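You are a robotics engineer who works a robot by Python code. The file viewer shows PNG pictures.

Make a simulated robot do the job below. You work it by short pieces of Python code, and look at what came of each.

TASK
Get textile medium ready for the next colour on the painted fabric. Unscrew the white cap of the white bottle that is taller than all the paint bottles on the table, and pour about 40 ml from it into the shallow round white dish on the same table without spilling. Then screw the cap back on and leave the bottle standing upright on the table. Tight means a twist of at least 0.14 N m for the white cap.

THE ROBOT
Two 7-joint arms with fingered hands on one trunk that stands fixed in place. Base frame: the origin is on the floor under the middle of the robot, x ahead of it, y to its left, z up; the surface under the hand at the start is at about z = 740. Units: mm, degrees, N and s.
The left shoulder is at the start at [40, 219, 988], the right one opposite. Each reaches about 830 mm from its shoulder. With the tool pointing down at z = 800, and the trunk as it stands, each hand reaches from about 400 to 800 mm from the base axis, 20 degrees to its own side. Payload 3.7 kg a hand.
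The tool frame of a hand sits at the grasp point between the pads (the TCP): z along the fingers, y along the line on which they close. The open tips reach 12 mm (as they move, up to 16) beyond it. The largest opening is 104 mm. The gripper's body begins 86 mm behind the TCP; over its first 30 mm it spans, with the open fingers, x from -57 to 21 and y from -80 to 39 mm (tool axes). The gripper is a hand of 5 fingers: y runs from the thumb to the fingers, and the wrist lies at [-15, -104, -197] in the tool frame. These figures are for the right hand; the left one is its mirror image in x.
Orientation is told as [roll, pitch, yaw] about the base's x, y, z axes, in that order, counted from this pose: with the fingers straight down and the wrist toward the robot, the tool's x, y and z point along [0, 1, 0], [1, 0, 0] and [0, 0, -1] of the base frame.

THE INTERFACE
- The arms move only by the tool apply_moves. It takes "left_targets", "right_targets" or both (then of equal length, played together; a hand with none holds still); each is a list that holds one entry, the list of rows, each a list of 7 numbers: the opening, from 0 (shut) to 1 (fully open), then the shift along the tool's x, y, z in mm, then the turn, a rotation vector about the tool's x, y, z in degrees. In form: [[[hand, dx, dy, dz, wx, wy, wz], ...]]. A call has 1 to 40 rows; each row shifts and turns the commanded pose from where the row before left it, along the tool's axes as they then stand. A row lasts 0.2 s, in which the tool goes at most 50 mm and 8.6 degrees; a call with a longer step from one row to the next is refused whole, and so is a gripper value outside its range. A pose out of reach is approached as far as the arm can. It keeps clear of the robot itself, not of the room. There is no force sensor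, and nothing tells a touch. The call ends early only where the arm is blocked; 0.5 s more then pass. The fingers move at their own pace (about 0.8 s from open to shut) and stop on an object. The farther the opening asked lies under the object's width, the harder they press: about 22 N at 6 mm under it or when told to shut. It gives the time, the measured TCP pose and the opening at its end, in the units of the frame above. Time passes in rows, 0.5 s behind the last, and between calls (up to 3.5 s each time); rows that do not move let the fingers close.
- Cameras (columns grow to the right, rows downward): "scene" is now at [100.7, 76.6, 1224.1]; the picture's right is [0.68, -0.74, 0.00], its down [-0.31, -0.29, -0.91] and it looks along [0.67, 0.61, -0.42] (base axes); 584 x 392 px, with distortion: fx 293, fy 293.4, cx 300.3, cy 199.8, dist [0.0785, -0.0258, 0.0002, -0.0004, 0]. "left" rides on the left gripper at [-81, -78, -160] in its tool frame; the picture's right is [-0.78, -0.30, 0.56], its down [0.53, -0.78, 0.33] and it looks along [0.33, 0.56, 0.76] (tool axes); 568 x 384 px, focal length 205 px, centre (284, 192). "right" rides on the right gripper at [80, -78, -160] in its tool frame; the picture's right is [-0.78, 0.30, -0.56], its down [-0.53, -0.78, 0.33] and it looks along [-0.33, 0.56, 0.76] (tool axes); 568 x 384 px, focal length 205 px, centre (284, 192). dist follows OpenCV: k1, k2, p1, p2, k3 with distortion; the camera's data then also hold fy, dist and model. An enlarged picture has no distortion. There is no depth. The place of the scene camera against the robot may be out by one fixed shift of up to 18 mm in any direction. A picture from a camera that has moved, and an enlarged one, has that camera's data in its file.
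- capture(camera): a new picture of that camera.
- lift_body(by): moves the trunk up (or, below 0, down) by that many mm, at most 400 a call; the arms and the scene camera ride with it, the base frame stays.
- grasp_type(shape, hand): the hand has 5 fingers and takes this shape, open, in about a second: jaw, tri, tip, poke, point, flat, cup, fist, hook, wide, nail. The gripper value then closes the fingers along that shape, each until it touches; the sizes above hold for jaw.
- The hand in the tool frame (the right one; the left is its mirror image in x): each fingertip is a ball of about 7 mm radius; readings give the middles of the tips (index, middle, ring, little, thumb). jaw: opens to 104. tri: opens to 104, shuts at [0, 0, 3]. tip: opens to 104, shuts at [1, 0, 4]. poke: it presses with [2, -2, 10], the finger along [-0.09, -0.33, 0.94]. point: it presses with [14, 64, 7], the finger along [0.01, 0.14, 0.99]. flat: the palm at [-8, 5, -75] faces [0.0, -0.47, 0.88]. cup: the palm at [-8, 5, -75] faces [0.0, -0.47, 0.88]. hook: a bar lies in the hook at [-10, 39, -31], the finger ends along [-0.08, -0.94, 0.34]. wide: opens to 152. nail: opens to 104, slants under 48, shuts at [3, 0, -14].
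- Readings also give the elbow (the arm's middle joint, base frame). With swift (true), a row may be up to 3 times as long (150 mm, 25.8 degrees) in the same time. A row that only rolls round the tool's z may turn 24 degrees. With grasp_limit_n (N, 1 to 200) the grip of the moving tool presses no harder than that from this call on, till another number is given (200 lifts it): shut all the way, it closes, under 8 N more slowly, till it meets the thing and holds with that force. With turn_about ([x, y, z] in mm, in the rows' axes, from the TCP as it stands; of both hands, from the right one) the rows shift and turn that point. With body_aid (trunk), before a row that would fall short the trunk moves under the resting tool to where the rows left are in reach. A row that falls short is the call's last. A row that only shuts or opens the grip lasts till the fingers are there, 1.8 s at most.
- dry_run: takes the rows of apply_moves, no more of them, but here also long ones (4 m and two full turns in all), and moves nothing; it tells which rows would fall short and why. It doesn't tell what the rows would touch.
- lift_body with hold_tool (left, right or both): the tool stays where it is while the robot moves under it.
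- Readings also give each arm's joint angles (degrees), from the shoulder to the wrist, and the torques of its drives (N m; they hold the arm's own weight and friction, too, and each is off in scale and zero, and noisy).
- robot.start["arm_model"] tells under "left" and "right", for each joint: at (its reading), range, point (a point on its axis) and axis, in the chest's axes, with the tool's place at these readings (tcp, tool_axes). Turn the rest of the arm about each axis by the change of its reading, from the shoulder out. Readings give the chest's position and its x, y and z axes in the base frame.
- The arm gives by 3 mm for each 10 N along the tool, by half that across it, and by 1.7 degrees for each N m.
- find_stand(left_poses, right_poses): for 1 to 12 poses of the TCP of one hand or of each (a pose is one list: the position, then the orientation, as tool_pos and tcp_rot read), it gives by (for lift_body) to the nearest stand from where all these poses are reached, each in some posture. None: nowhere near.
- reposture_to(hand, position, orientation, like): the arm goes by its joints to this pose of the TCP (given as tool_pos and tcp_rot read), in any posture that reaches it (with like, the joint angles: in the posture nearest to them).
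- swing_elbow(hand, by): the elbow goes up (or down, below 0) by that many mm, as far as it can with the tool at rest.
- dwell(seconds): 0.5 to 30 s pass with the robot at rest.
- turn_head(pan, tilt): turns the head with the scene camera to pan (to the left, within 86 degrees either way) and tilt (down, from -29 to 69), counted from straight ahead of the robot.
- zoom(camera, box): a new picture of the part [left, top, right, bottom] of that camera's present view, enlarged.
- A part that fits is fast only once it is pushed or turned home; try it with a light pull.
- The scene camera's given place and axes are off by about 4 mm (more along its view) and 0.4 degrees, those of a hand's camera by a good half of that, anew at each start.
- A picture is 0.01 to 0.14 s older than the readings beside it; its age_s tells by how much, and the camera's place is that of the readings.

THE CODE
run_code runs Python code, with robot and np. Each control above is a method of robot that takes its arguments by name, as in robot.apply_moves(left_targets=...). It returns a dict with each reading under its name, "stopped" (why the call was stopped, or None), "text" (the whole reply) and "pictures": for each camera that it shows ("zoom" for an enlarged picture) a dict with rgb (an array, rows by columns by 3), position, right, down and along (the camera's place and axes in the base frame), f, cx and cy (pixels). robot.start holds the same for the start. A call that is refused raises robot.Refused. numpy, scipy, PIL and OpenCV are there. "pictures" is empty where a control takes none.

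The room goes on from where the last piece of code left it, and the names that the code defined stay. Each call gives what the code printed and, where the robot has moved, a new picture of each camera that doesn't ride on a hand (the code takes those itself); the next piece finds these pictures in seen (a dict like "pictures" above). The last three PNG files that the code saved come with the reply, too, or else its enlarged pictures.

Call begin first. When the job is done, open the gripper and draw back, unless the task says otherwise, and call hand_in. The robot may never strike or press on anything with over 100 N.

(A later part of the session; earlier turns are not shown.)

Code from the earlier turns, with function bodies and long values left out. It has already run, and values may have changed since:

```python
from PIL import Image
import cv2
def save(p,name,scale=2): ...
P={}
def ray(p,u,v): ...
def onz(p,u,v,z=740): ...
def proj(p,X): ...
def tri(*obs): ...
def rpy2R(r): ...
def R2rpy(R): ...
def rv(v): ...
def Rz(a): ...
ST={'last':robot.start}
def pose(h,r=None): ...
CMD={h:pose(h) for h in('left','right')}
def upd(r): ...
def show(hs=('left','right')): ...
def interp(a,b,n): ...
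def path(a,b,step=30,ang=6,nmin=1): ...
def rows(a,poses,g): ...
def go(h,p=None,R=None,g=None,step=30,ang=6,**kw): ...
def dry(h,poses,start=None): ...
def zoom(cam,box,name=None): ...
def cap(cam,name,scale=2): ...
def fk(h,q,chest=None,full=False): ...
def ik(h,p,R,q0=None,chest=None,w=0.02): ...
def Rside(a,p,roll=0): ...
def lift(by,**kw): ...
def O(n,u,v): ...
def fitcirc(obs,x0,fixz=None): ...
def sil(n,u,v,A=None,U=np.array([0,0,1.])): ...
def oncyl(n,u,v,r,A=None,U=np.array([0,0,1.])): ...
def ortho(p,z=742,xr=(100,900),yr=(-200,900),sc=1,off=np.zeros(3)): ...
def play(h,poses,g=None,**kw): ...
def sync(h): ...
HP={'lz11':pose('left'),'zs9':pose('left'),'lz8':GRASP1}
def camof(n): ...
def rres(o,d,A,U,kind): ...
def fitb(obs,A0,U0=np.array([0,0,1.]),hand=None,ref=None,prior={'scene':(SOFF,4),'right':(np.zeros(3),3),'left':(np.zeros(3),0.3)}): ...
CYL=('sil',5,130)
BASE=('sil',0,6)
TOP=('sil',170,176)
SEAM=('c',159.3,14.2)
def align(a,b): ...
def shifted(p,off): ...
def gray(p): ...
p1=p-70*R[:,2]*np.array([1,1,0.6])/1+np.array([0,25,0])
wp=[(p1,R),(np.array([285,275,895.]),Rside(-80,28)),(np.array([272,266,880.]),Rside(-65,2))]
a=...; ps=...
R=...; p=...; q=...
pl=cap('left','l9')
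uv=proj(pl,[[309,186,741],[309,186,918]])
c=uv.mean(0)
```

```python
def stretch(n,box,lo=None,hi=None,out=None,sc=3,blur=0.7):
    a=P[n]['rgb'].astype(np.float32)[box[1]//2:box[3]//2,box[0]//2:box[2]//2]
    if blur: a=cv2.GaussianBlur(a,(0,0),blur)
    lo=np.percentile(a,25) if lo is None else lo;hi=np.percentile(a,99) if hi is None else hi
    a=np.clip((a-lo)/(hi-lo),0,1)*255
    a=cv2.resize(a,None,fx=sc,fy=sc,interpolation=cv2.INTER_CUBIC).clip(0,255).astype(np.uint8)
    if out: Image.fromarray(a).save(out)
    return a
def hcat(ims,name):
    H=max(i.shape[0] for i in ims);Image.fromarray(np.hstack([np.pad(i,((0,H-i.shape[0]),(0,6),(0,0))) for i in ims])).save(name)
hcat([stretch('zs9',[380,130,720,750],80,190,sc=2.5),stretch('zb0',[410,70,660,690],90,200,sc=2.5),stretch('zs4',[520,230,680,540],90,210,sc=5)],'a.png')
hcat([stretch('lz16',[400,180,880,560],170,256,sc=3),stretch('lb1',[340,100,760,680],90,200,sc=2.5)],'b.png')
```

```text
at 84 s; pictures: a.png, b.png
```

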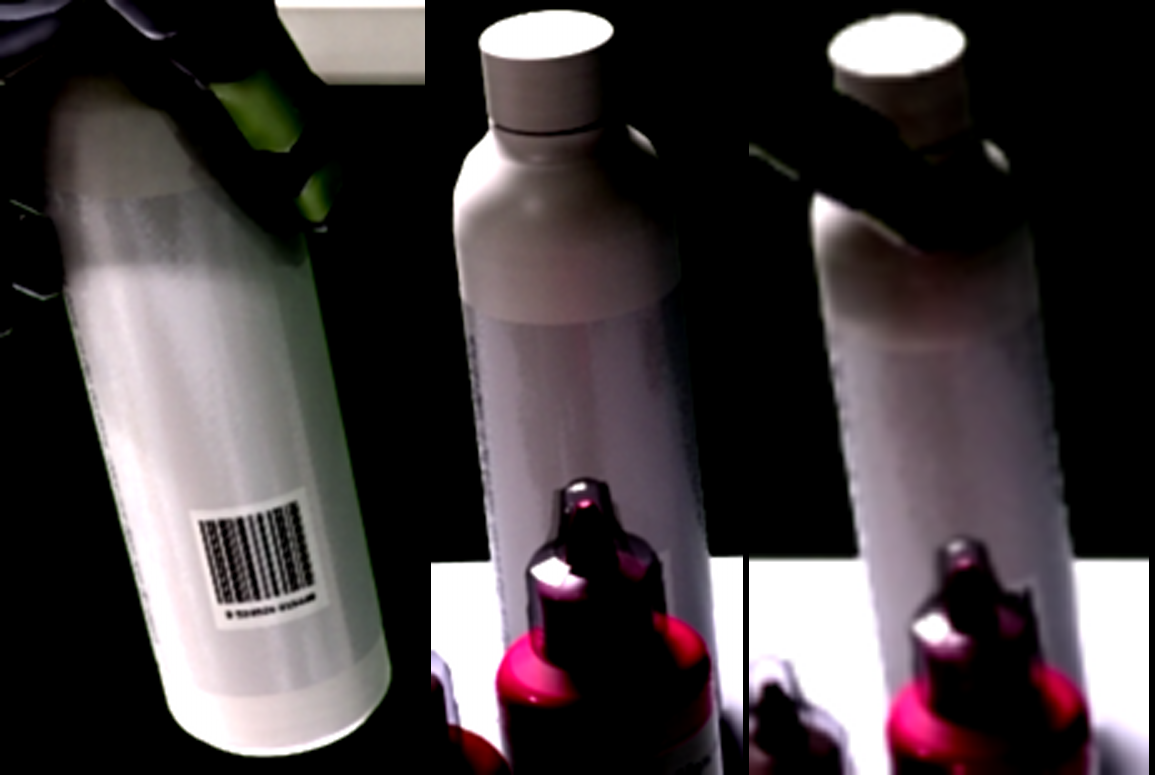

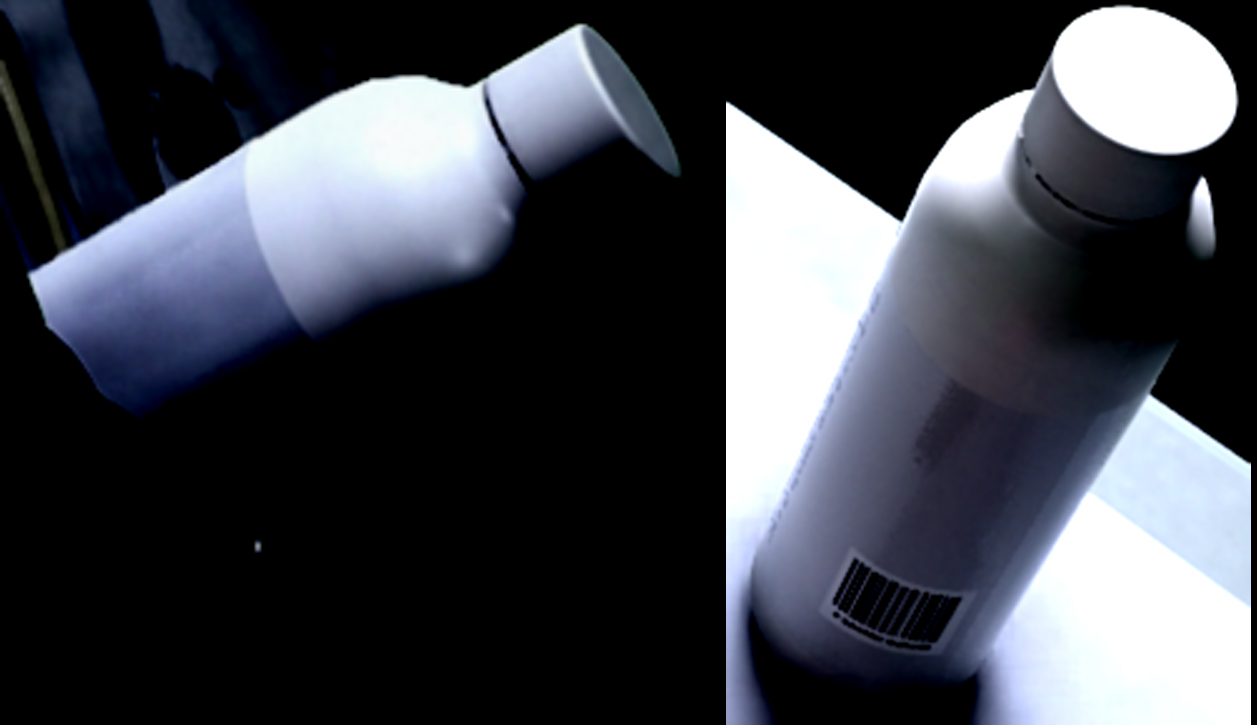

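```python
obs=[('lz15',TOP,[(455,96),(352,128),(305,210),(560,130),(597,210)]),('lz15',SEAM,[(345,372),(450,420),(530,402),(583,352)]),('lz15',CYL,[(632,690),(622,760)]),
('lz16',TOP,[(788,194),(856,297),(828,230),(846,265)]),('lz16',SEAM,[(724,245),(745,292),(775,330)]),('lz16',CYL,[(440,351),(560,277),(600,475),(660,450)]),('lz16',BASE,[(300,601),(265,560)]),
('zs14',TOP,[(828,289),(776,335),(880,335)]),('zs14',SEAM,[(785,392),(825,409),(862,395)]),('zs14',BASE,[(792,634),(740,615),(845,612)]),('zs14',CYL,[(722,520),(880,500)])]
A,U=fitb(obs,np.array([309,186,741.]))
F=(A+88*U)[:2];print(F)
aS=-65;RS_=Rside(aS,0);pS=np.r_[F,840]-1.0*RS_[:,2]*(-1)
sync('left')
ps=path(CMD['left'],(pS-45*RS_[:,2]+[0,0,10],RS_),10,3);ps+=path(ps[-1],(pS,RS_),7)
print(dry('left',ps))
```

```text
res [ 0.1  0.3  0.2  0.4  0.3  0.8  1.   1.   1.   0.5  0.8  0.5  0.1  0.6  0.   1.1  1.1  1.1 -0.2  0.4 -1.6 -0.5 -1.1 -1.3  0.4 -0.5  0.2 -0.1  0.2  0.3 -0.5
  0.3 -0.2  0.3 -0.3] {'left': array([-0., -0.,  0.]), 'scene': array([12.4, -2.8, -0.3])}
base [310.6 183.6 738.9] U*100 [ -0.3   0.3 100. ] tilt 0.2 top [310.1 184.1 914.9]
[310.4 183.9]
every row is in reach
left fingertips at the last pose, as now bent (base frame): [[364.0, 204.0, 847.0], [366.0, 204.0, 830.0], [365.0, 208.0, 813.0], [354.0, 224.0, 798.0], [258.0, 157.0, 840.0]]
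at 86 s; pictures: scene
```

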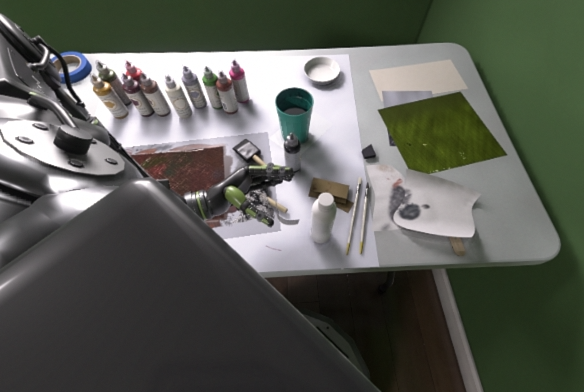

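```python
play('left',ps);show(['left'])
zoom('scene',[225,160,375,262],'zs15');zoom('left',[230,130,430,300],'lz17')
p,R=pose('left');print(R.T@(np.r_[F,p[2]]-p))
```

```text
t 90.9 stopped None chest [2.0, 1.4, 1218.0]
left [311.2 182.4 841. ] [-90.4, -0.2, 25.0] w 96.8 err [ 0.4 -0.6  1. ] [-0.3 -0.4 -0. ] 
   q [34.9, 59.3, -118.7, 102.1, 84.2, 74.7, 54.7] elbow [133.8, 484.1, 1067.0] 
   tau [5.38, 5.39, 3.12, 3.65, -0.73, 1.13, -0.2]
[-0.  -0.1 -1.7]
at 92 s; pictures: scene, zs15.png, lz17.png
```

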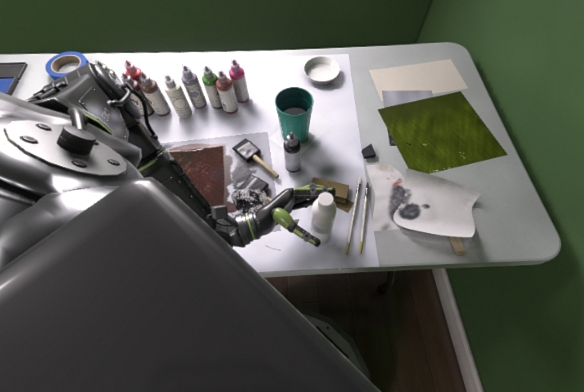

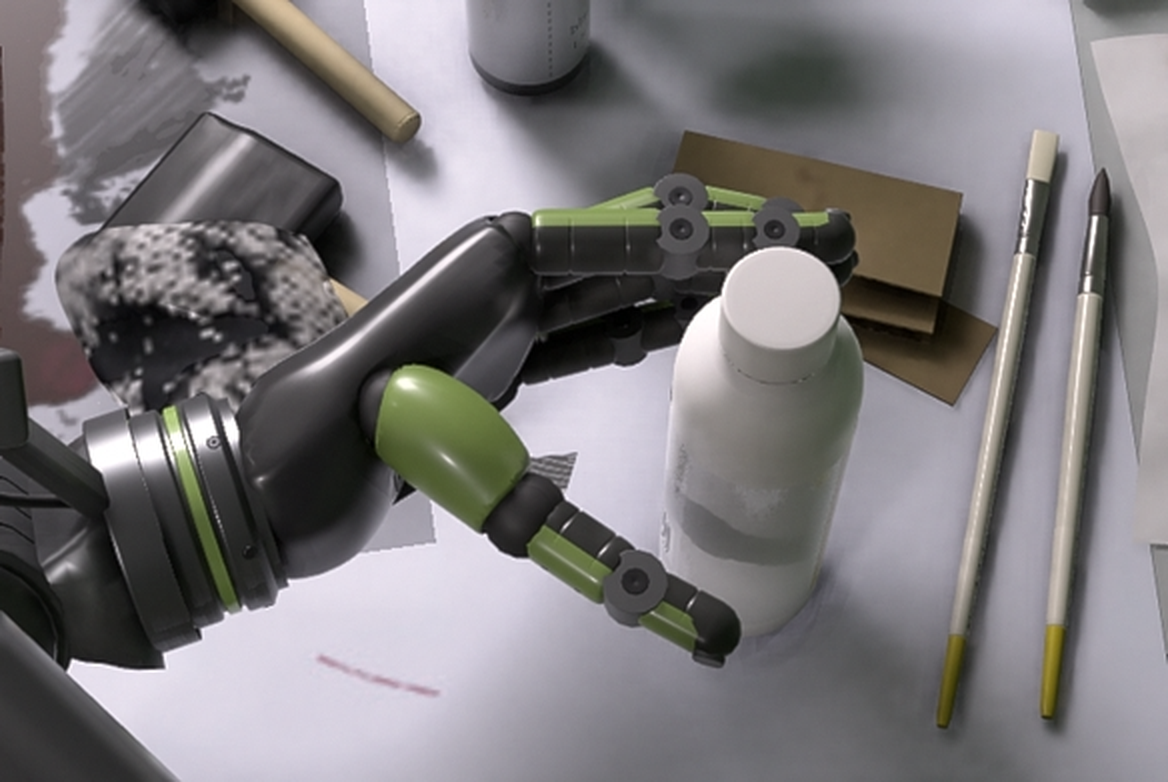

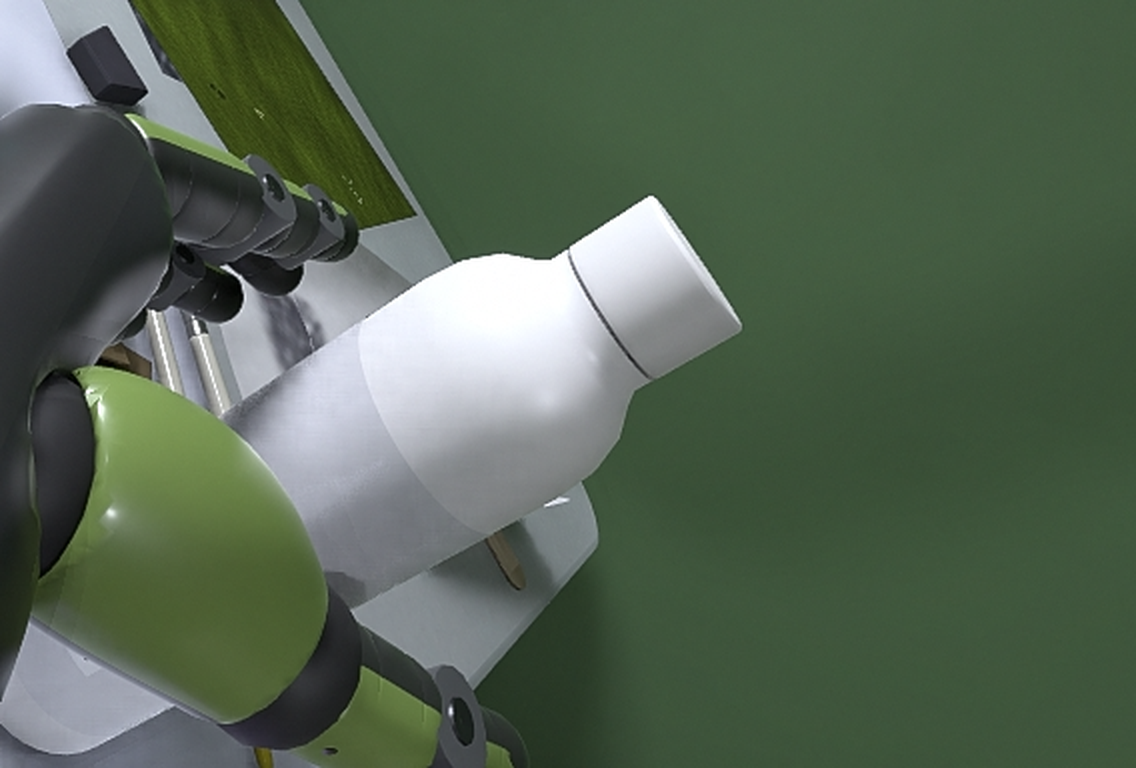

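```python
AF=np.r_[F,0]
for uv in[(225,413),(358,323),(455,263),(475,257),(500,254),(525,256),(550,260),(570,248),(650,196),(742,327),(652,380),(634,393),(620,437),(597,468),(570,488),(490,534),(355,607),(170,712)]:print(uv,sil('lz17',*uv,A=AF))
print('seam',oncyl('lz17',603,318,14.2,AF),'top',oncyl('lz17',692,265,13.8,AF),'label',oncyl('lz17',405,460,24.5,AF),'base',oncyl('lz17',20,738,23,AF))
play('left',[CMD['left']]*5,g=[0.7,0.6,0.55,0.5,0.46],grasp_limit_n=200);show(['left']);print(ST['last']['left_fingertips'])
zoom('left',[230,130,430,300],'lz18')
play('left',[CMD['left']]*4,g=[0.42,0.38,0.35,0.35]);show(['left']);print(ST['last']['left_fingertips'])
zoom('left',[230,130,430,300],'lz19');zoom('scene',[225,160,375,262],'zs16')
```

```text
(225, 413) (np.float64(-25.9), np.float64(816.4))
(358, 323) (np.float64(-26.1), np.float64(853.7))
(455, 263) (np.float64(-25.2), np.float64(877.5))
(475, 257) (np.float64(-24.1), np.float64(881.4))
(500, 254) (np.float64(-21.9), np.float64(885.8))
(525, 256) (np.float64(-18.9), np.float64(889.5))
(550, 260) (np.float64(-15.7), np.float64(893.0))
(570, 248) (np.float64(-15.6), np.float64(897.4))
(650, 196) (np.float64(-15.7), np.float64(914.6))
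(742, 327) (np.float64(12.8), np.float64(915.0))
(652, 380) (np.float64(13.1), np.float64(896.7))
(634, 393) (np.float64(13.6), np.float64(892.6))
(620, 437) (np.float64(19.2), np.float64(886.2))
(597, 468) (np.float64(22.1), np.float64(879.5))
(570, 488) (np.float64(22.9), np.float64(873.1))
(490, 534) (np.float64(23.4), np.float64(854.6))
(355, 607) (np.float64(23.3), np.float64(820.6))
(170, 712) (np.float64(24.2), np.float64(766.3))
seam 897.2340505475469 top 914.3929537846697 label 855.9355687081824 base 741.2203401547044
t 96.6 stopped None chest [1.9, 1.5, 1218.0]
left [311.2 182.2 841. ] [-90.2, -0.3, 24.9] w 48.5 err [ 0.4 -0.8  1. ] [-0.1 -0.4 -0.1] 
   q [34.9, 59.3, -118.7, 102.1, 84.3, 74.7, 54.7] elbow [133.6, 484.7, 1069.6] 
   tau [6.22, 6.01, 2.81, 3.07, -0.76, 1.05, -0.13]
[[-6.1, 30.9, 3.2], [11.0, 30.7, 4.0], [27.8, 31.3, 0.3], [42.1, 33.0, -11.6], [0.2, -33.9, 3.1]]
t 98.1 stopped None chest [2.0, 1.5, 1218.0]
left [311.3 182.1 841.1] [-90.3, -0.3, 24.8] w 39.1 err [ 0.5 -0.9  1.1] [-0.1 -0.4 -0.2] 
   q [34.9, 59.3, -118.6, 102.0, 84.2, 74.8, 54.6] elbow [133.6, 484.7, 1069.6] 
   tau [5.51, 6.14, 2.41, 3.12, -0.78, 0.93, -0.02]
[[-6.2, 28.3, 4.5], [11.5, 27.7, 4.4], [28.3, 27.7, 0.4], [43.0, 26.3, -11.4], [-0.2, -28.3, 2.8]]
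at 98 s; pictures: scene, lz18.png, lz19.png, zs16.png
```

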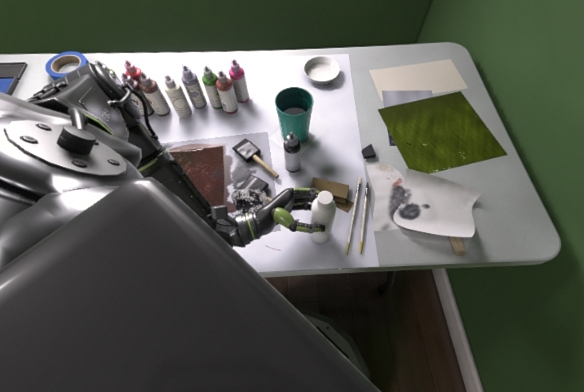

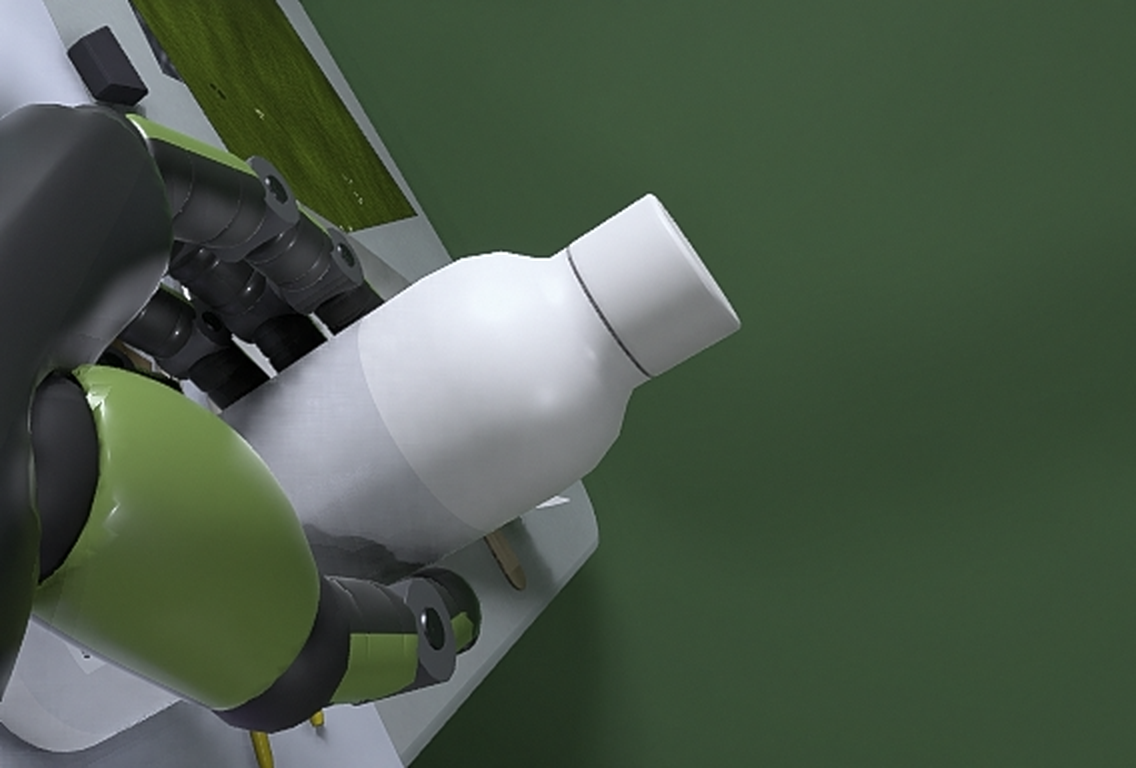

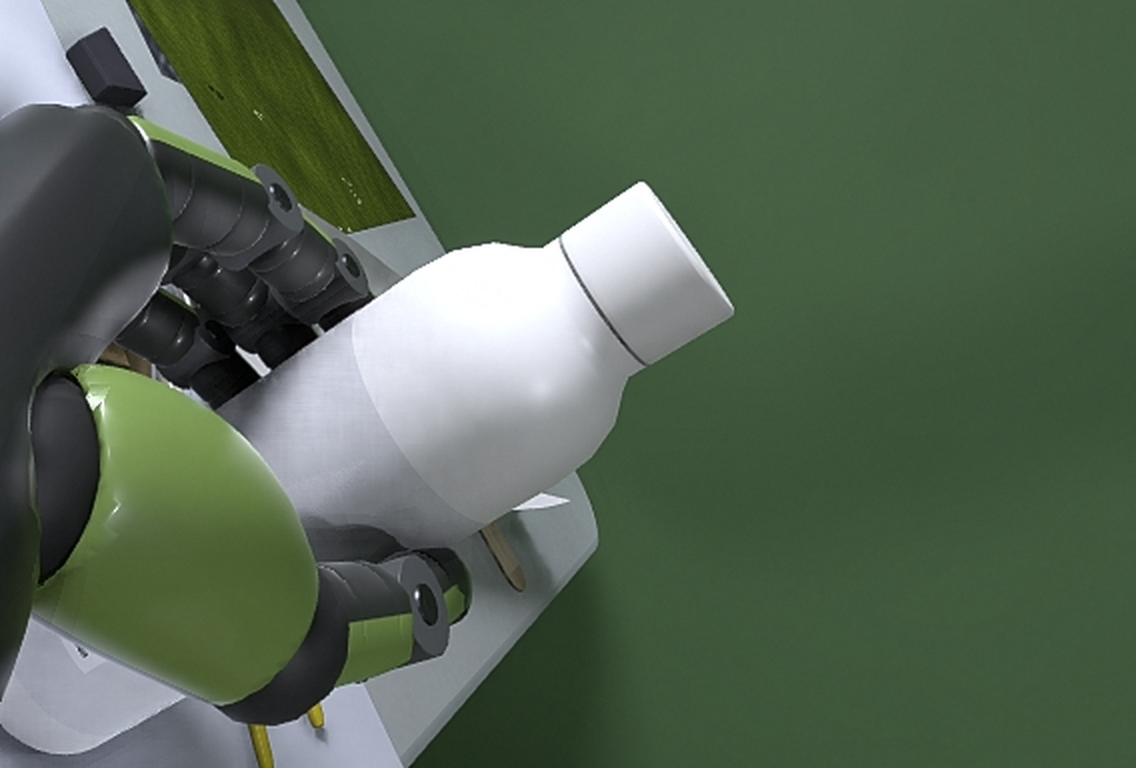

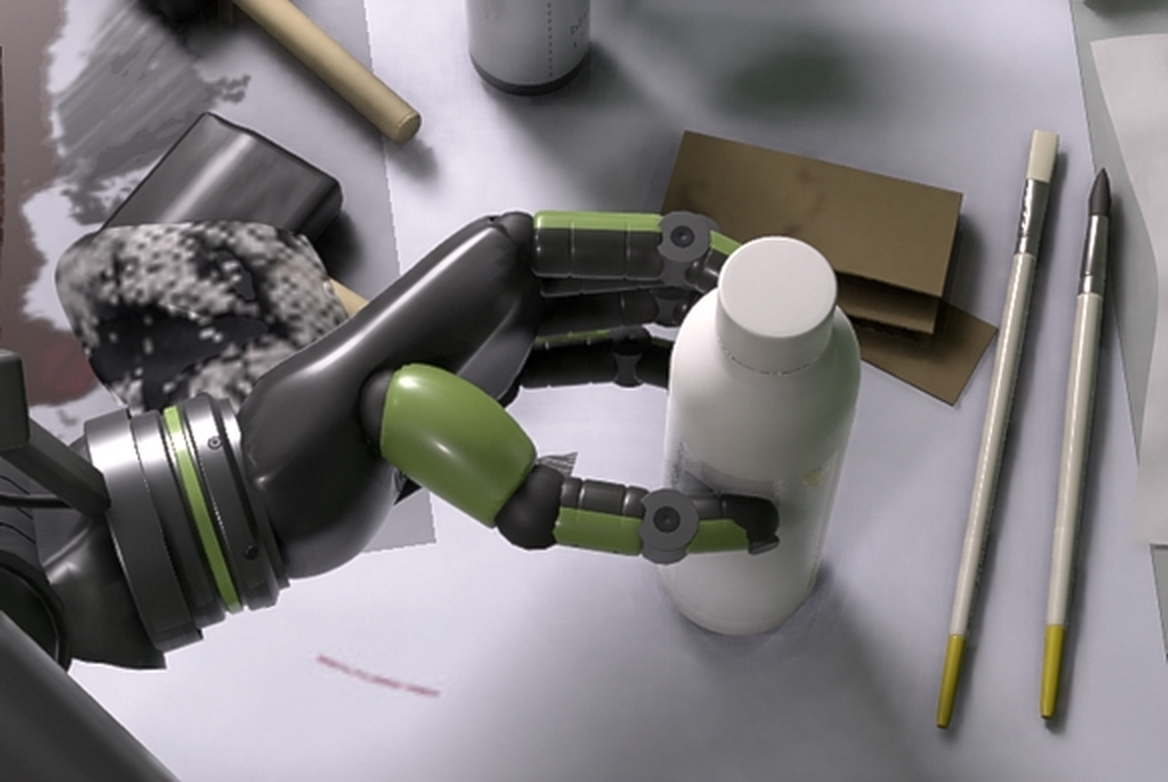

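```python
r=upd(robot.grasp_type(shape='tri',hand='right'));print(r['right_fingertips'],r['right_grip_width']);sync('right')
for name,q0 in[('famA',[80,-10,-100,105,-130,80,-85.]),('famB',[80,-10,-100,105,50,-80,95.])]:
  q=np.array(q0)
  for yaw in range(0,181,20):
    R=rpy2R([0,0,yaw]);p=np.r_[F,910]
    q,e1,e2=ik('right',p,R,q0=q);pts=fk('right',q,full=True)[2];print(name,yaw,q,round(e1,1),round(e2,1),pts[3],pts[5])
for y0 in(0,20,40):
  print(y0,dry('right',[(np.r_[F,1000],rpy2R([0,0,y0])),(np.r_[F,910],rpy2R([0,0,y0]))]+[(np.r_[F,910],rpy2R([0,0,y])) for y in range(y0+10,181,10)]))
```

```text
[[6.9, 58.5, 3.7], [-8.5, 58.5, 4.7], [-25.1, -7.0, -52.2], [-37.2, -8.4, -56.9], [0.2, -59.9, 1.8]] 102.0
famA 0 [  78.   -19.6 -103.8   96.6 -135.    99.9  -62.1] 0.0 0.0 [ 326.7  -94.8 1152.6] [ 206.   168.8 1107.3]
famA 20 [  81.6  -13.8 -105.8  103.4 -137.8   86.6  -75.7] 0.0 0.0 [ 341.1 -125.  1168.5] [ 217.4  134.  1107.3]
famA 40 [  84.7   -8.2 -107.6  106.8 -138.6   70.8  -91.4] 0.0 0.0 [ 351.1 -155.5 1183.5] [ 240.1  105.2 1107.3]
famA 60 [  88.1   -4.  -109.7  106.4 -134.1   53.1 -110.5] 0.0 0.0 [ 356.5 -178.8 1201. ] [ 271.2   85.9 1107.3]
famA 80 [  92.6   -2.8 -113.4  102.4 -119.    35.1 -137.4] 0.0 0.0 [ 357.7 -185.8 1224.7] [ 307.1   78.4 1107.3]
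famA 100 [ 103.8   -8.6 -124.6   98.6  -90.1   15.2 -170. ] 3.4 3.3 [ 346.7 -155.9 1281.4] [ 328.4   78.8 1106.1]
famA 120 [ 113.5  -21.  -139.3   85.9 -162.   -26.7 -101.2] 0.8 0.6 [ 315.2  -93.6 1320.5] [ 375.6   98.  1106.6]
famA 140 [ 111.2  -21.  -140.9   80.5 -162.   -40.  -117.9] 8.4 5.9 [ 319.4  -94.  1309.2] [ 398.6   98.5 1102.3]
famA 160 [ 110.7  -21.  -142.4   78.3 -162.   -48.8 -134.2] 18.7 13.1 [ 320.4  -94.4 1306.4] [ 410.5   95.1 1101.2]
famA 180 [ 111.9  -21.  -143.8   79.  -162.   -53.6 -150.6] 29.8 21.5 [ 318.6  -94.8 1312.4] [ 413.5   89.  1104.1]
famB 0 [  78.   -19.6 -103.8   96.6   45.   -99.9  117.9] 0.0 0.0 [ 326.7  -94.8 1152.6] [ 205.9  168.8 1107.3]
famB 20 [  81.6  -13.8 -105.8  103.4   42.2  -86.6  104.3] 0.0 0.0 [ 341.1 -125.  1168.5] [ 217.3  134.  1107.3]
famB 40 [  84.7   -8.2 -107.6  106.8   41.4  -70.8   88.6] 0.0 0.0 [ 351.1 -155.5 1183.5] [ 240.   105.2 1107.3]
famB 60 [  88.1   -4.  -109.7  106.4   45.9  -53.1   69.5] 0.0 0.0 [ 356.5 -178.8 1201. ] [ 271.1   85.9 1107.3]
famB 80 [  92.6   -2.8 -113.4  102.4   61.   -35.1   42.6] 0.0 0.0 [ 357.7 -185.8 1224.7] [ 307.    78.4 1107.3]
famB 100 [  85.6   -0.4 -106.2   95.1   86.9  -37.5   -4.9] 0.0 0.0 [ 357.4 -198.2 1188.1] [ 343.2   83.6 1107.3]
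famB 120 [ 78.6  -2.1 -97.9  85.4 102.4 -51.3 -40.7] 0.0 0.0 [ 351.2 -187.9 1153. ] [ 375.6  100.9 1107.3]
famB 140 [ 75.9  -7.6 -93.9  74.  110.5 -66.3 -66.1] 0.0 0.0 [ 343.7 -157.9 1140.7] [ 400.   128.3 1107.3]
famB 160 [ 75.4 -15.  -92.8  61.7 114.1 -80.8 -87.3] 0.0 0.0 [ 332.8 -117.8 1141.1] [ 413.6  162.3 1107.3]
famB 180 [  73.6  -21.   -90.    53.6  109.7  -93.8 -104.8] 3.6 1.5 [ 318.9  -87.1 1136.5] [ 412.   189.9 1108.9]
0 right hand would fall short: row 12, 13, 14, 15, 16, 17, 18, 19, 20 (row 12: joint 7 at its end (1 is at the shoulder); short by 2.0 mm and 4.0 degrees; another posture of the arm reaches the last pose; with body_aid the robot looks for a place from which the rows are in reach)
right fingertips at the last pose, as now bent (base frame): [[252.0, 175.0, 908.0], [251.0, 192.0, 907.0], [316.0, 208.0, 964.0], [318.0, 220.0, 968.0], [370.0, 184.0, 909.0]]
20 right hand would fall short: row 10, 11, 12, 13, 14, 15, 16, 17, 18 (row 10: joint 7 at its end (1 is at the shoulder); short by 2.0 mm and 4.0 degrees; another posture of the arm reaches the last pose; with body_aid the robot looks for a place from which the rows are in reach)
right fingertips at the last pose, as now bent (base frame): [[252.0, 175.0, 908.0], [251.0, 192.0, 907.0], [316.0, 208.0, 964.0], [318.0, 220.0, 968.0], [370.0, 184.0, 909.0]]
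40 right hand would fall short: row 9, 11, 12, 13, 14, 15, 16 (row 9: the arm would meet the robot's body; short by 0.0 mm and 10.0 degrees; another posture of the arm reaches the last pose; with body_aid the robot looks for a place from which the rows are in reach)
right fingertips at the last pose, as now bent (base frame): [[252.0, 175.0, 908.0], [251.0, 192.0, 907.0], [316.0, 208.0, 964.0], [318.0, 220.0, 968.0], [370.0, 184.0, 909.0]]
at 99 s; pictures: scene
```

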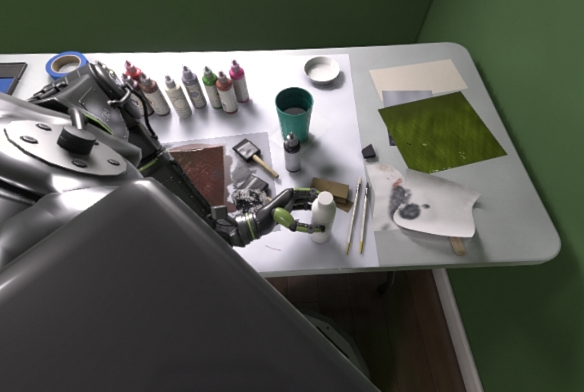

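```python
pT=np.array([430,40,1200.]);RT=rpy2R([0,0,30])
q,e1,e2=ik('right',pT,RT,q0=[110,10,-90,95,80,-90,70]);print(q,e1,e2)
r=upd(robot.reposture_to(hand='right',position=pT.tolist(),orientation=[0,0,30],like=q.tolist()));sync('right');show()
print({k:v for k,v in r.items() if k not in robot.start})
print(dry('right',[(np.r_[F,1000],rpy2R([0,0,40])),(np.r_[F,910],rpy2R([0,0,40])),(np.r_[F,910],rpy2R([0,0,10]))]+[(np.r_[F,910],rpy2R([0,0,y])) for y in range(20,181,10)]))
```

```text
[111.3  20.2 -79.5 105.   82.8 -81.6  58.3] 0.0015776310572067336 0.0011167564262969155
t 104.8 stopped None chest [1.8, 1.8, 1217.1]
left [311.  182.1 841. ] [-90.4, -0.3, 24.9] w 40.3 err [ 0.2 -0.9  1. ] [-0.2 -0.4 -0.1] 
   q [35.0, 59.5, -118.7, 102.5, 84.2, 74.6, 54.5] elbow [135.6, 485.7, 1068.3] 
   tau [6.06, 6.23, 2.85, 3.22, -0.67, 0.97, -0.06]
right [ 429.    40.8 1199.7] [0.1, -0.1, 30.0] w 102.0 err [0. 0. 0.] [0. 0. 0.] 
   q [109.4, 20.1, -77.0, 105.0, 81.7, -83.6, 57.9] elbow [326.0, -306.9, 1327.4] 
   tau [11.87, 0.5, 7.19, -2.16, -0.57, 0.41, -0.12]
{}
every row is in reach
right fingertips at the last pose, as now bent (base frame): [[253.0, 174.0, 907.0], [252.0, 191.0, 906.0], [318.0, 208.0, 965.0], [319.0, 219.0, 971.0], [371.0, 182.0, 908.0]]
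at 105 s; pictures: scene
```

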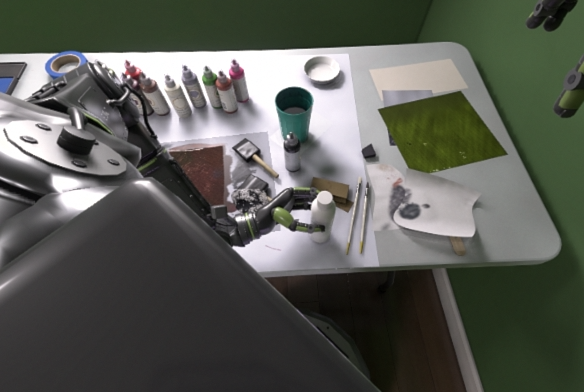

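```python
def zoomat(cam,X,half,name,ar=0.676):
    p=robot.capture(camera=cam)['pictures'][cam];u,v=proj(p,X)
    H,W=p['rgb'].shape[:2];hh=half*ar
    u=min(max(u,half),W-half);v=min(max(v,hh),H-hh)
    z=zoom(cam,[u-half,v-hh,u+half,v+hh],name);HP[name]=pose('left');HR[name]=pose('right');return z
HR={}
C0=np.array([312.5,185,914.7])
go('right',[330,160,1060],rpy2R([0,0,30]),step=30);sync('right')
go('right',C0+[0,0,50],rpy2R([0,0,20]),g=0.6,step=15);show()
zoomat('right',C0,50,'rc1')
sync('right');go('right',C0+[0,0,50],rpy2R([0,0,150]),ang=8);show()
zoomat('right',C0,50,'rc2')
zoom('left',[230,110,440,290],'lz20')
```

```text
t 108.7 stopped None chest [1.7, 2.5, 1214.6]
left [310.9 182.4 841. ] [-90.4, -0.3, 24.9] w 40.4 err [ 0.1 -0.6  1. ] [-0.2 -0.4 -0.1] 
   q [36.0, 59.6, -119.6, 103.2, 84.7, 74.8, 54.0] elbow [134.4, 485.4, 1068.9] 
   tau [5.93, 5.62, 2.97, 2.82, -0.76, 1.06, 0.0]
right [312.2 185.1 963.9] [-0.1, 0.1, 20.1] w 62.4 err [-0.3  0.1 -0.8] [-0.1  0.1  0.1] 
   q [80.4, -12.0, -94.1, 106.3, 43.6, -95.6, 96.5] elbow [342.1, -133.7, 1162.0] 
   tau [9.71, -2.31, 7.17, 0.74, -0.74, -0.03, -0.07]
t 112.4 stopped None chest [2.5, 3.3, 1216.4]
left [311.2 182.3 841.1] [-90.5, -0.3, 24.9] w 40.4 err [ 0.4 -0.7  1.1] [-0.3 -0.5 -0.1] 
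   q [35.7, 59.2, -119.6, 102.5, 84.6, 75.1, 54.3] elbow [134.9, 481.8, 1068.8] 
   tau [5.45, 5.85, 2.59, 3.14, -0.62, 0.91, -0.21]
right [312.4 185.1 963.9] [0.1, -0.3, 149.9] w 62.4 err [-0.1  0.1 -0.8] [ 0.1  0.3 -0.1] 
   q [78.5, -10.4, -86.2, 70.8, 112.6, -79.1, -72.4] elbow [342.8, -141.9, 1158.5] 
   tau [11.87, -2.32, 7.44, 1.51, 0.64, 0.18, -0.06]
at 112 s; pictures: scene, rc1.png, rc2.png, lz20.png
```

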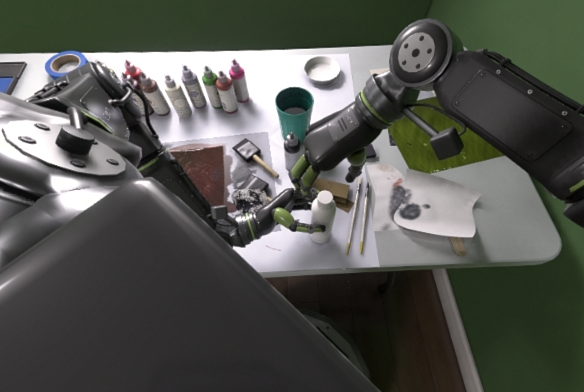

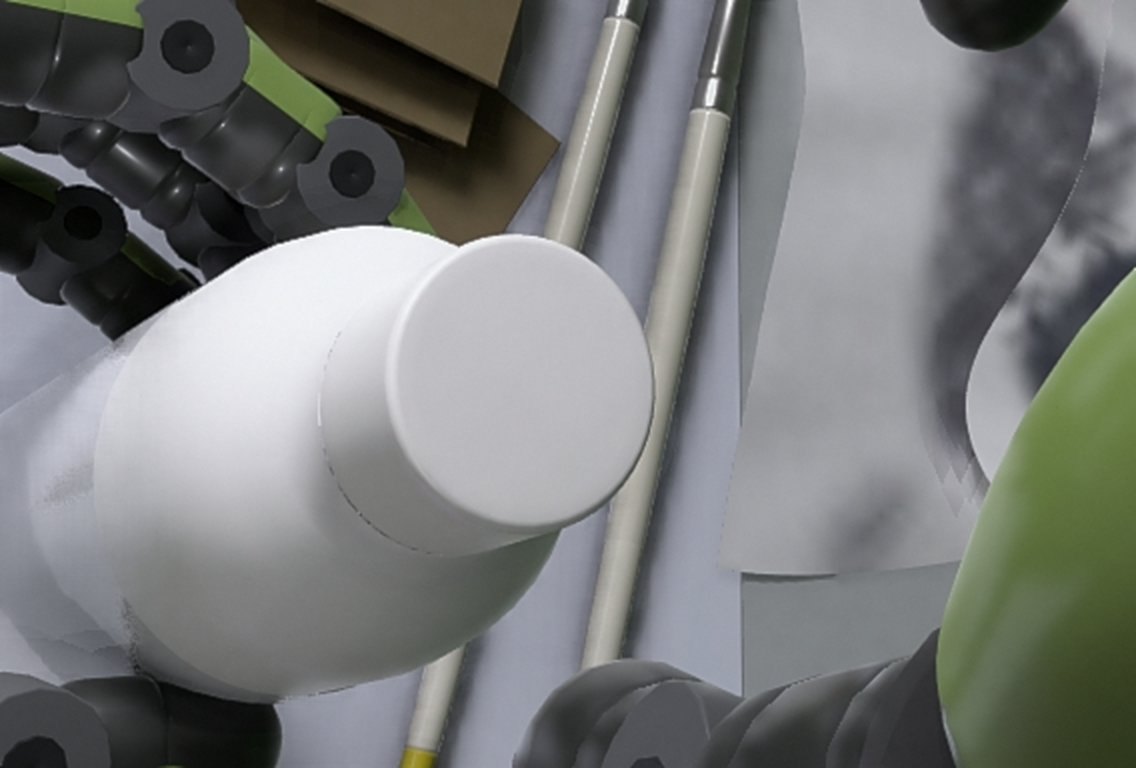

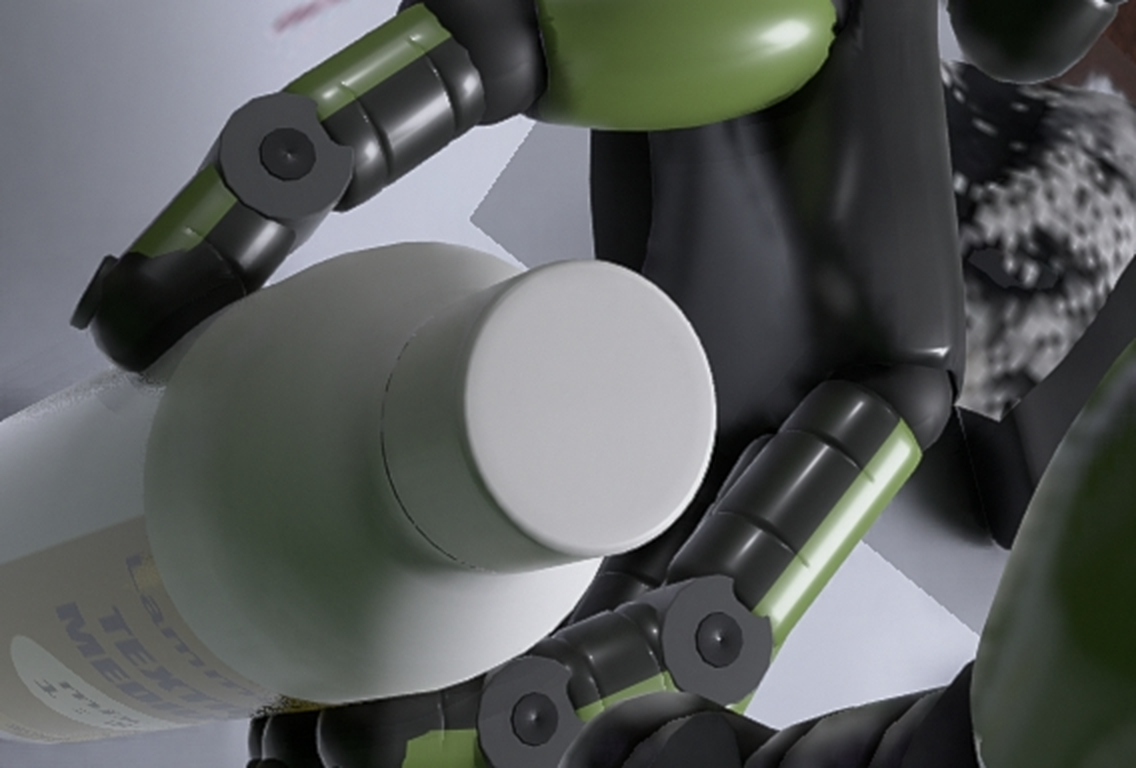

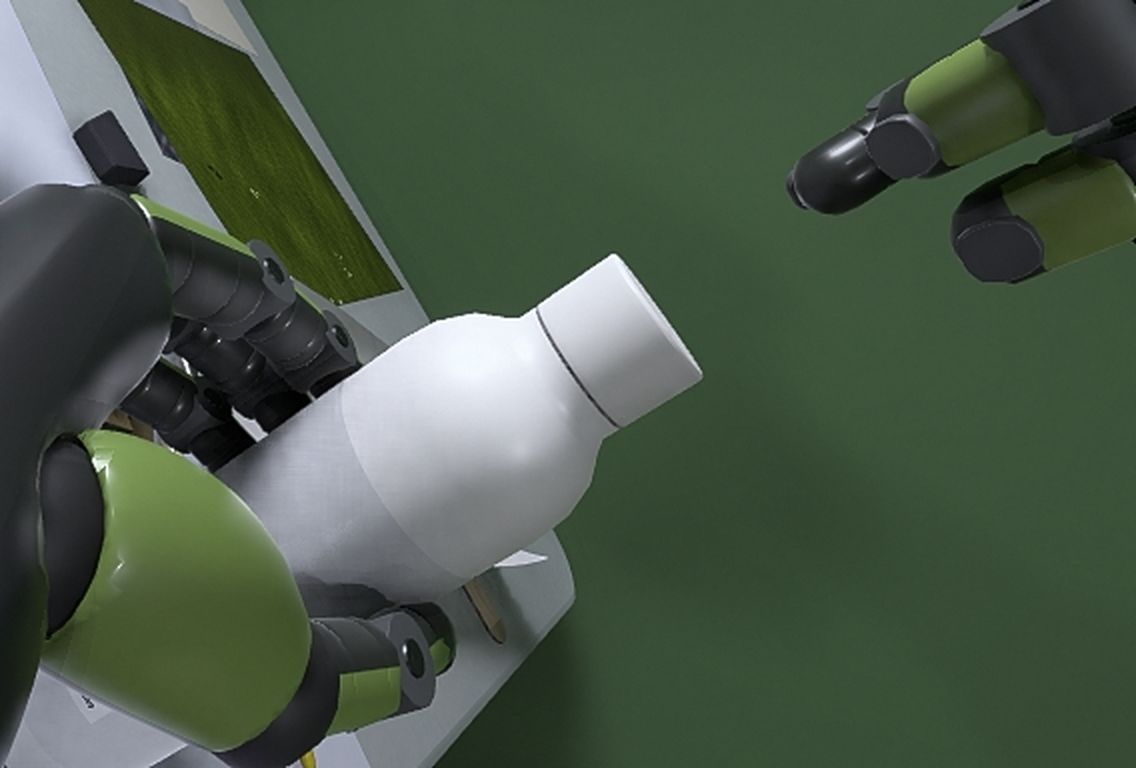

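```python
c1,_=fitcirc([('rc1',[(520,235),(600,262),(654,385),(620,485),(540,530),(440,495),(388,380),(420,285)])],[312,185,0,14],fixz=914)
c2,_=fitcirc([('rc2',[(590,260),(670,298),(717,415),(680,515),(600,556),(520,527),(465,410),(495,310)])],[312,185,0,14],fixz=914)
print(c1,c2)
R1,R2=HR['rc1'][1],HR['rc2'][1]
M=np.block([[np.eye(2),R1[:2,:2]],[np.eye(2),R2[:2,:2]]]);x=np.linalg.solve(M,np.r_[c1[:2],c2[:2]]);print('cap',x[:2],'cam err in tool',x[2:])
RERR=x[2:]
for uv in[(613,254),(703,377),(538,308),(622,428),(215,472),(460,587)]:print(uv,sil('lz20',*uv,A=np.r_[x[:2],0]))
CC=np.r_[x[:2],914.7]
```

```text
[310.  188.3   2.8  14.3] [314.6 188.1   0.   14.2]
cap [312.3 189.3] cam err in tool [-0.1 -2.6]
(613, 254) (np.float64(-11.0), np.float64(916.1))
(703, 377) (np.float64(17.4), np.float64(917.0))
(538, 308) (np.float64(-10.1), np.float64(898.6))
(622, 428) (np.float64(18.1), np.float64(899.5))
(215, 472) (np.float64(-18.9), np.float64(817.8))
(460, 587) (np.float64(29.5), np.float64(855.2))
at 112 s; pictures: none, as the robot has not moved
```

```python
def capP(yaw,z,c=None,off=(-0.8,0)):
    R=rpy2R([0,0,yaw]);c=CC if c is None else c
    return (np.r_[c[:2],z]-R@np.array([off[0],off[1],0]),R)
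sync('right')
go('right',*capP(15,955),ang=8,g=0.5);sync('right')
go('right',*capP(15,911),step=10);show(['right']);print(ST['last']['right_fingertips'])
zoomat('left',CC-[0,0,10],70,'lz21');zoomat('right',CC,55,'rc3')
```

```text
t 117.5 stopped None chest [2.0, 1.5, 1217.3]
right [314.2 189.2 910.7] [-0.5, -0.1, 15.5] w 51.8 err [ 2.1 -0.9 -0.3] [-0.5 -0.2  0.5] 
   q [65.7, -12.9, -95.1, 101.1, 29.6, -99.5, 93.6] elbow [317.8, -125.3, 1089.7] 
   tau [9.35, -4.45, 6.61, 2.04, -0.72, 0.08, -0.06]
[[9.2, 33.3, 3.6], [-8.2, 33.2, 4.1], [-25.3, -6.2, -54.4], [-36.4, -7.9, -60.8], [-0.9, -34.1, 2.8]]
at 117 s; pictures: scene, lz21.png, rc3.png
```

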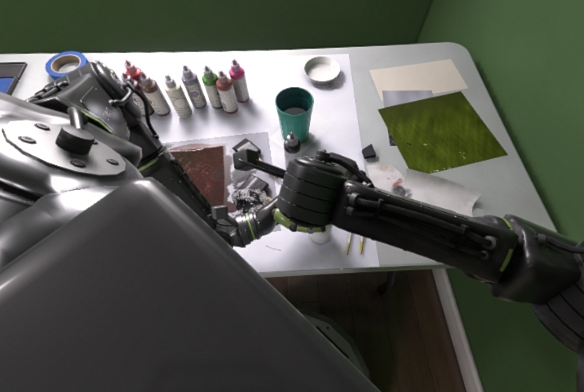

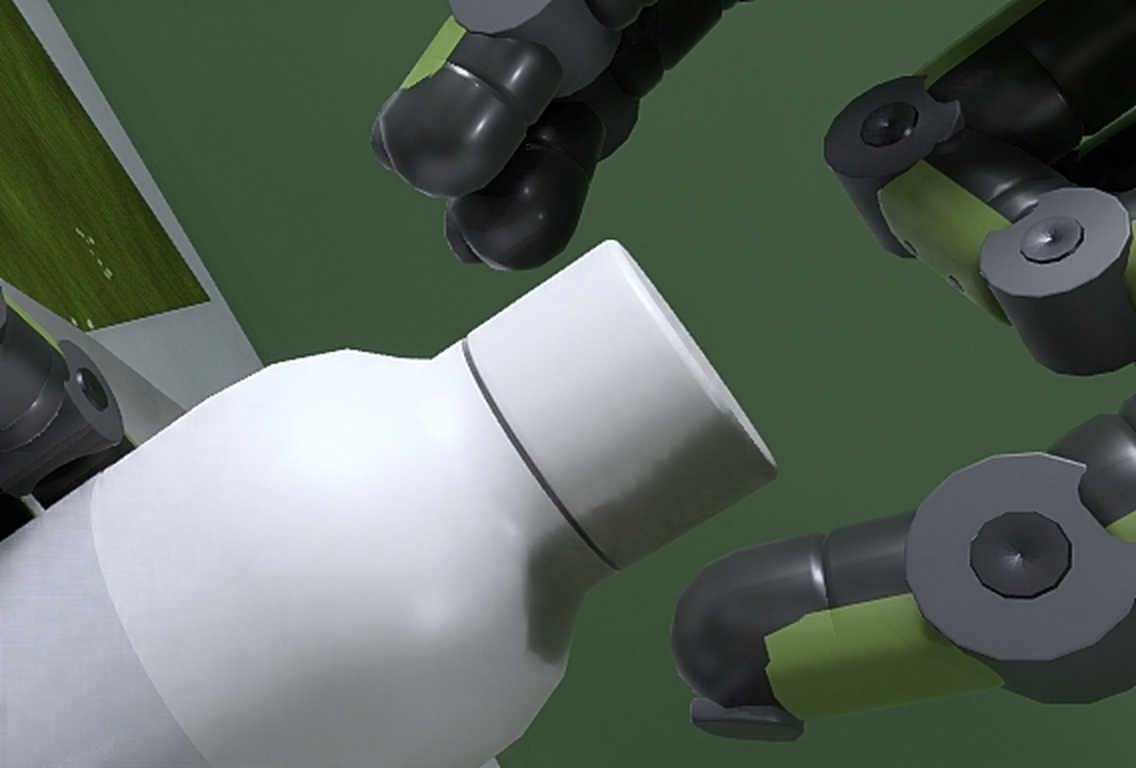

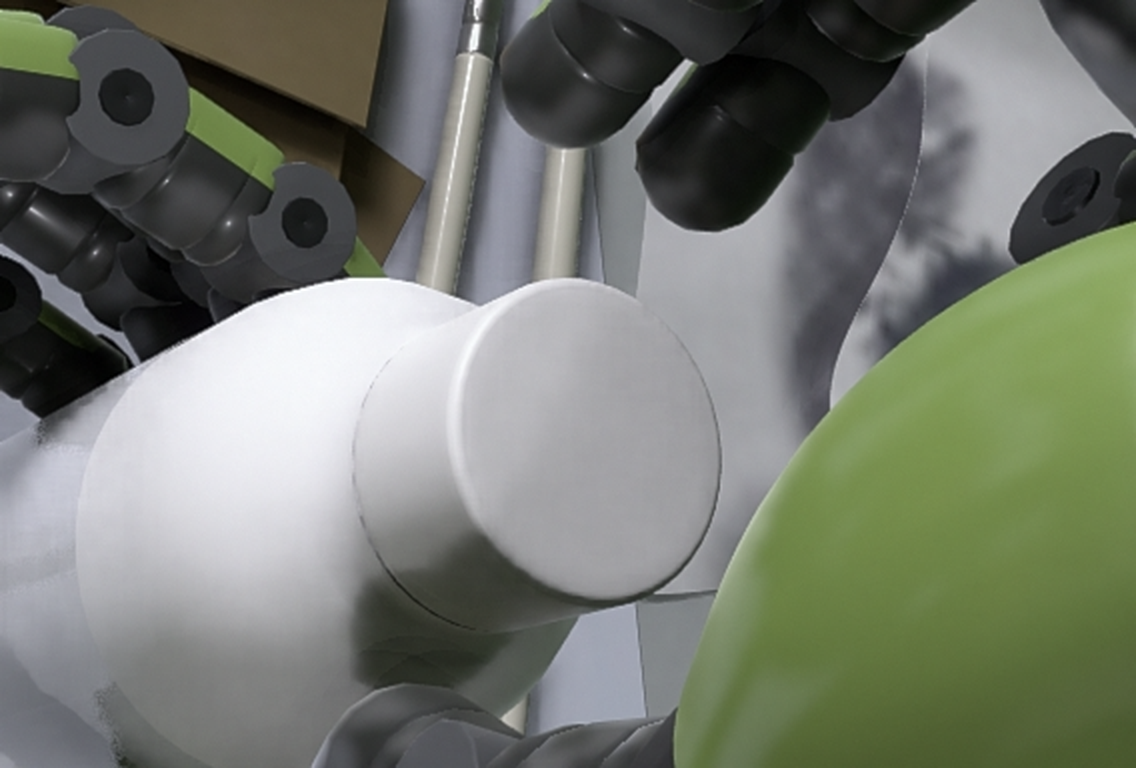

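```python
def tips(h):
    p,R=pose(h);return np.array([p+R@np.array(t) for t in ST['last'][h+'_fingertips']])
T=tips('right');print(T)
print(proj(P['lz21'],T[[0,1,4]])*2)
print(proj(P['rc3'],T[[0,1,4]])*2)
print(tri(O('lz21',452,130),O('rc3',575,75)),tri(O('lz21',517,205),O('rc3',712,160)))
c3,_=fitcirc([('rc3',[(565,279),(660,318),(721,450),(690,555),(610,600),(510,560),(452,430),(480,325)])],[312,185,0,14],fixz=914);print(c3,c3[:2]-HR['rc3'][1][:2,:2]@RERR)
```

```text
[[343.8 206.9 907.1]
 [348.4 190.1 906.7]
 [314.8 163.6 965.3]
 [316.1 152.5 971.8]
 [281.6 179.2 907.8]]
[[433.5 119.9]
 [498.9 205.8]
 [747.5 625.2]]
[[564.7  47.3]
 [694.8 139. ]
 [418.5 751.4]]
(array([341.9, 205. , 908.1]), [0.5, 0.5]) (array([347.3, 188.6, 908.4]), [0.8, 0.8])
[310.8 184.4  -0.   14.3] [313.3 185.2]
at 117 s; pictures: none, as the robot has not moved
```

```python
np.set_printoptions(precision=2)
def camtool(n,H):
    p,R=H[n];c=P[n];return R.T@(c['position']-p),R.T@c['along']*100,R.T@c['right']*100
for n in('rc1','rc2','rc3'):print(n,*camtool(n,HR),HR[n][0],R2rpy(HR[n][1]))
for n in('lz11','lz12','lz21'):print(n,*camtool(n,HP))
for uv in[(610,239),(778,470),(463,338),(620,568),(100,472),(5,540)]:print(uv,sil('lz21',*uv,A=np.r_[CC[:2],0]))
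print(tri(O('rc1',521,382),O('rc2',591,408),O('rc3',587,440)))
```

```text
rc1 [  82.67  -76.51 -158.51] [-33.17  55.76  76.11] [-77.68  29.65 -55.57] [312.2 185.1 963.9] [-0.1  0.1 20.1]
rc2 [  79.07  -78.59 -160.18] [-33.26  55.59  76.19] [-77.56  29.83 -55.62] [312.4 185.1 963.9] [  0.1  -0.3 149.9]
rc3 [  79.85  -78.27 -159.94] [-33.44  55.54  76.13] [-77.68  29.51 -55.65] [314.2 189.2 910.7] [-0.5 -0.1 15.5]
lz11 [ -81.25  -76.08 -160.96] [33.57 55.51 76.11] [-77.53 -29.62  55.78]
lz12 [ -80.35  -79.   -160.88] [33.52 55.7  75.99] [-77.63 -29.38  55.79]
lz21 [ -82.43  -78.43 -160.17] [33.6  55.53 76.07] [-77.57 -29.49  55.79]
(610, 239) (np.float64(-10.1), np.float64(916.1))
(778, 470) (np.float64(17.9), np.float64(916.9))
(463, 338) (np.float64(-9.8), np.float64(898.5))
(620, 568) (np.float64(18.5), np.float64(899.0))
(100, 472) (np.float64(-19.4), np.float64(856.9))
(5, 540) (np.float64(-19.0), np.float64(842.6))
(array([312.13, 186.72, 912.14]), [2.1, 3.1, 3.0])
at 117 s; pictures: none, as the robot has not moved
```

```python
def nominal(h):
    s=1 if h=='right' else -1
    al=np.array([-0.334*s,0.556,0.761]);rt=np.array([-0.776,0.296*s,-0.557*s]);al/=np.linalg.norm(al);rt-=al*(al@rt);rt/=np.linalg.norm(rt)
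    return np.array([80.5*s,-78,-160.]),al,rt,np.cross(al,rt)
NOM={h:nominal(h) for h in('left','right')}
CERR={'left':np.zeros(3),'right':np.zeros(3)}
def toolcam(n,h=None,T=None):
    h=h or camof(n);pos,al,rt,dn=NOM[h];c=dict(P[n]);pos=pos+CERR[h]
    if T is not None: pos,al,rt,dn=T[0]+T[1]@pos,T[1]@al,T[1]@rt,T[1]@dn
    c.update(position=pos,along=al,right=rt,down=dn);return c
for n,uv in[('rc1',(521,382)),('rc2',(591,408)),('rc3',(587,440))]:
    p,R=HR[n];X=onz(toolcam(n),uv[0]/2,uv[1]/2,p[2]-914);print(n,X,p+R@X)
ft=np.array(ST['last']['right_fingertips'])
for i,uv in[(0,(575,75)),(1,(712,160))]:print(onz(toolcam('rc3'),uv[0]/2,uv[1]/2,ft[i,2])-ft[i])
```

```text
rc1 [ 0.98 -2.77 49.9 ] [309.21 184.95 914.  ]
rc2 [-2.31 -0.49 49.9 ] [313.71 186.91 913.99]
rc3 [-2.81 -4.61 -3.3 ] [310.49 185.28 914.02]
[-1.43 -1.58 -0.  ]
[-2.   -0.45 -0.  ]
at 117 s; pictures: none, as the robot has not moved
```

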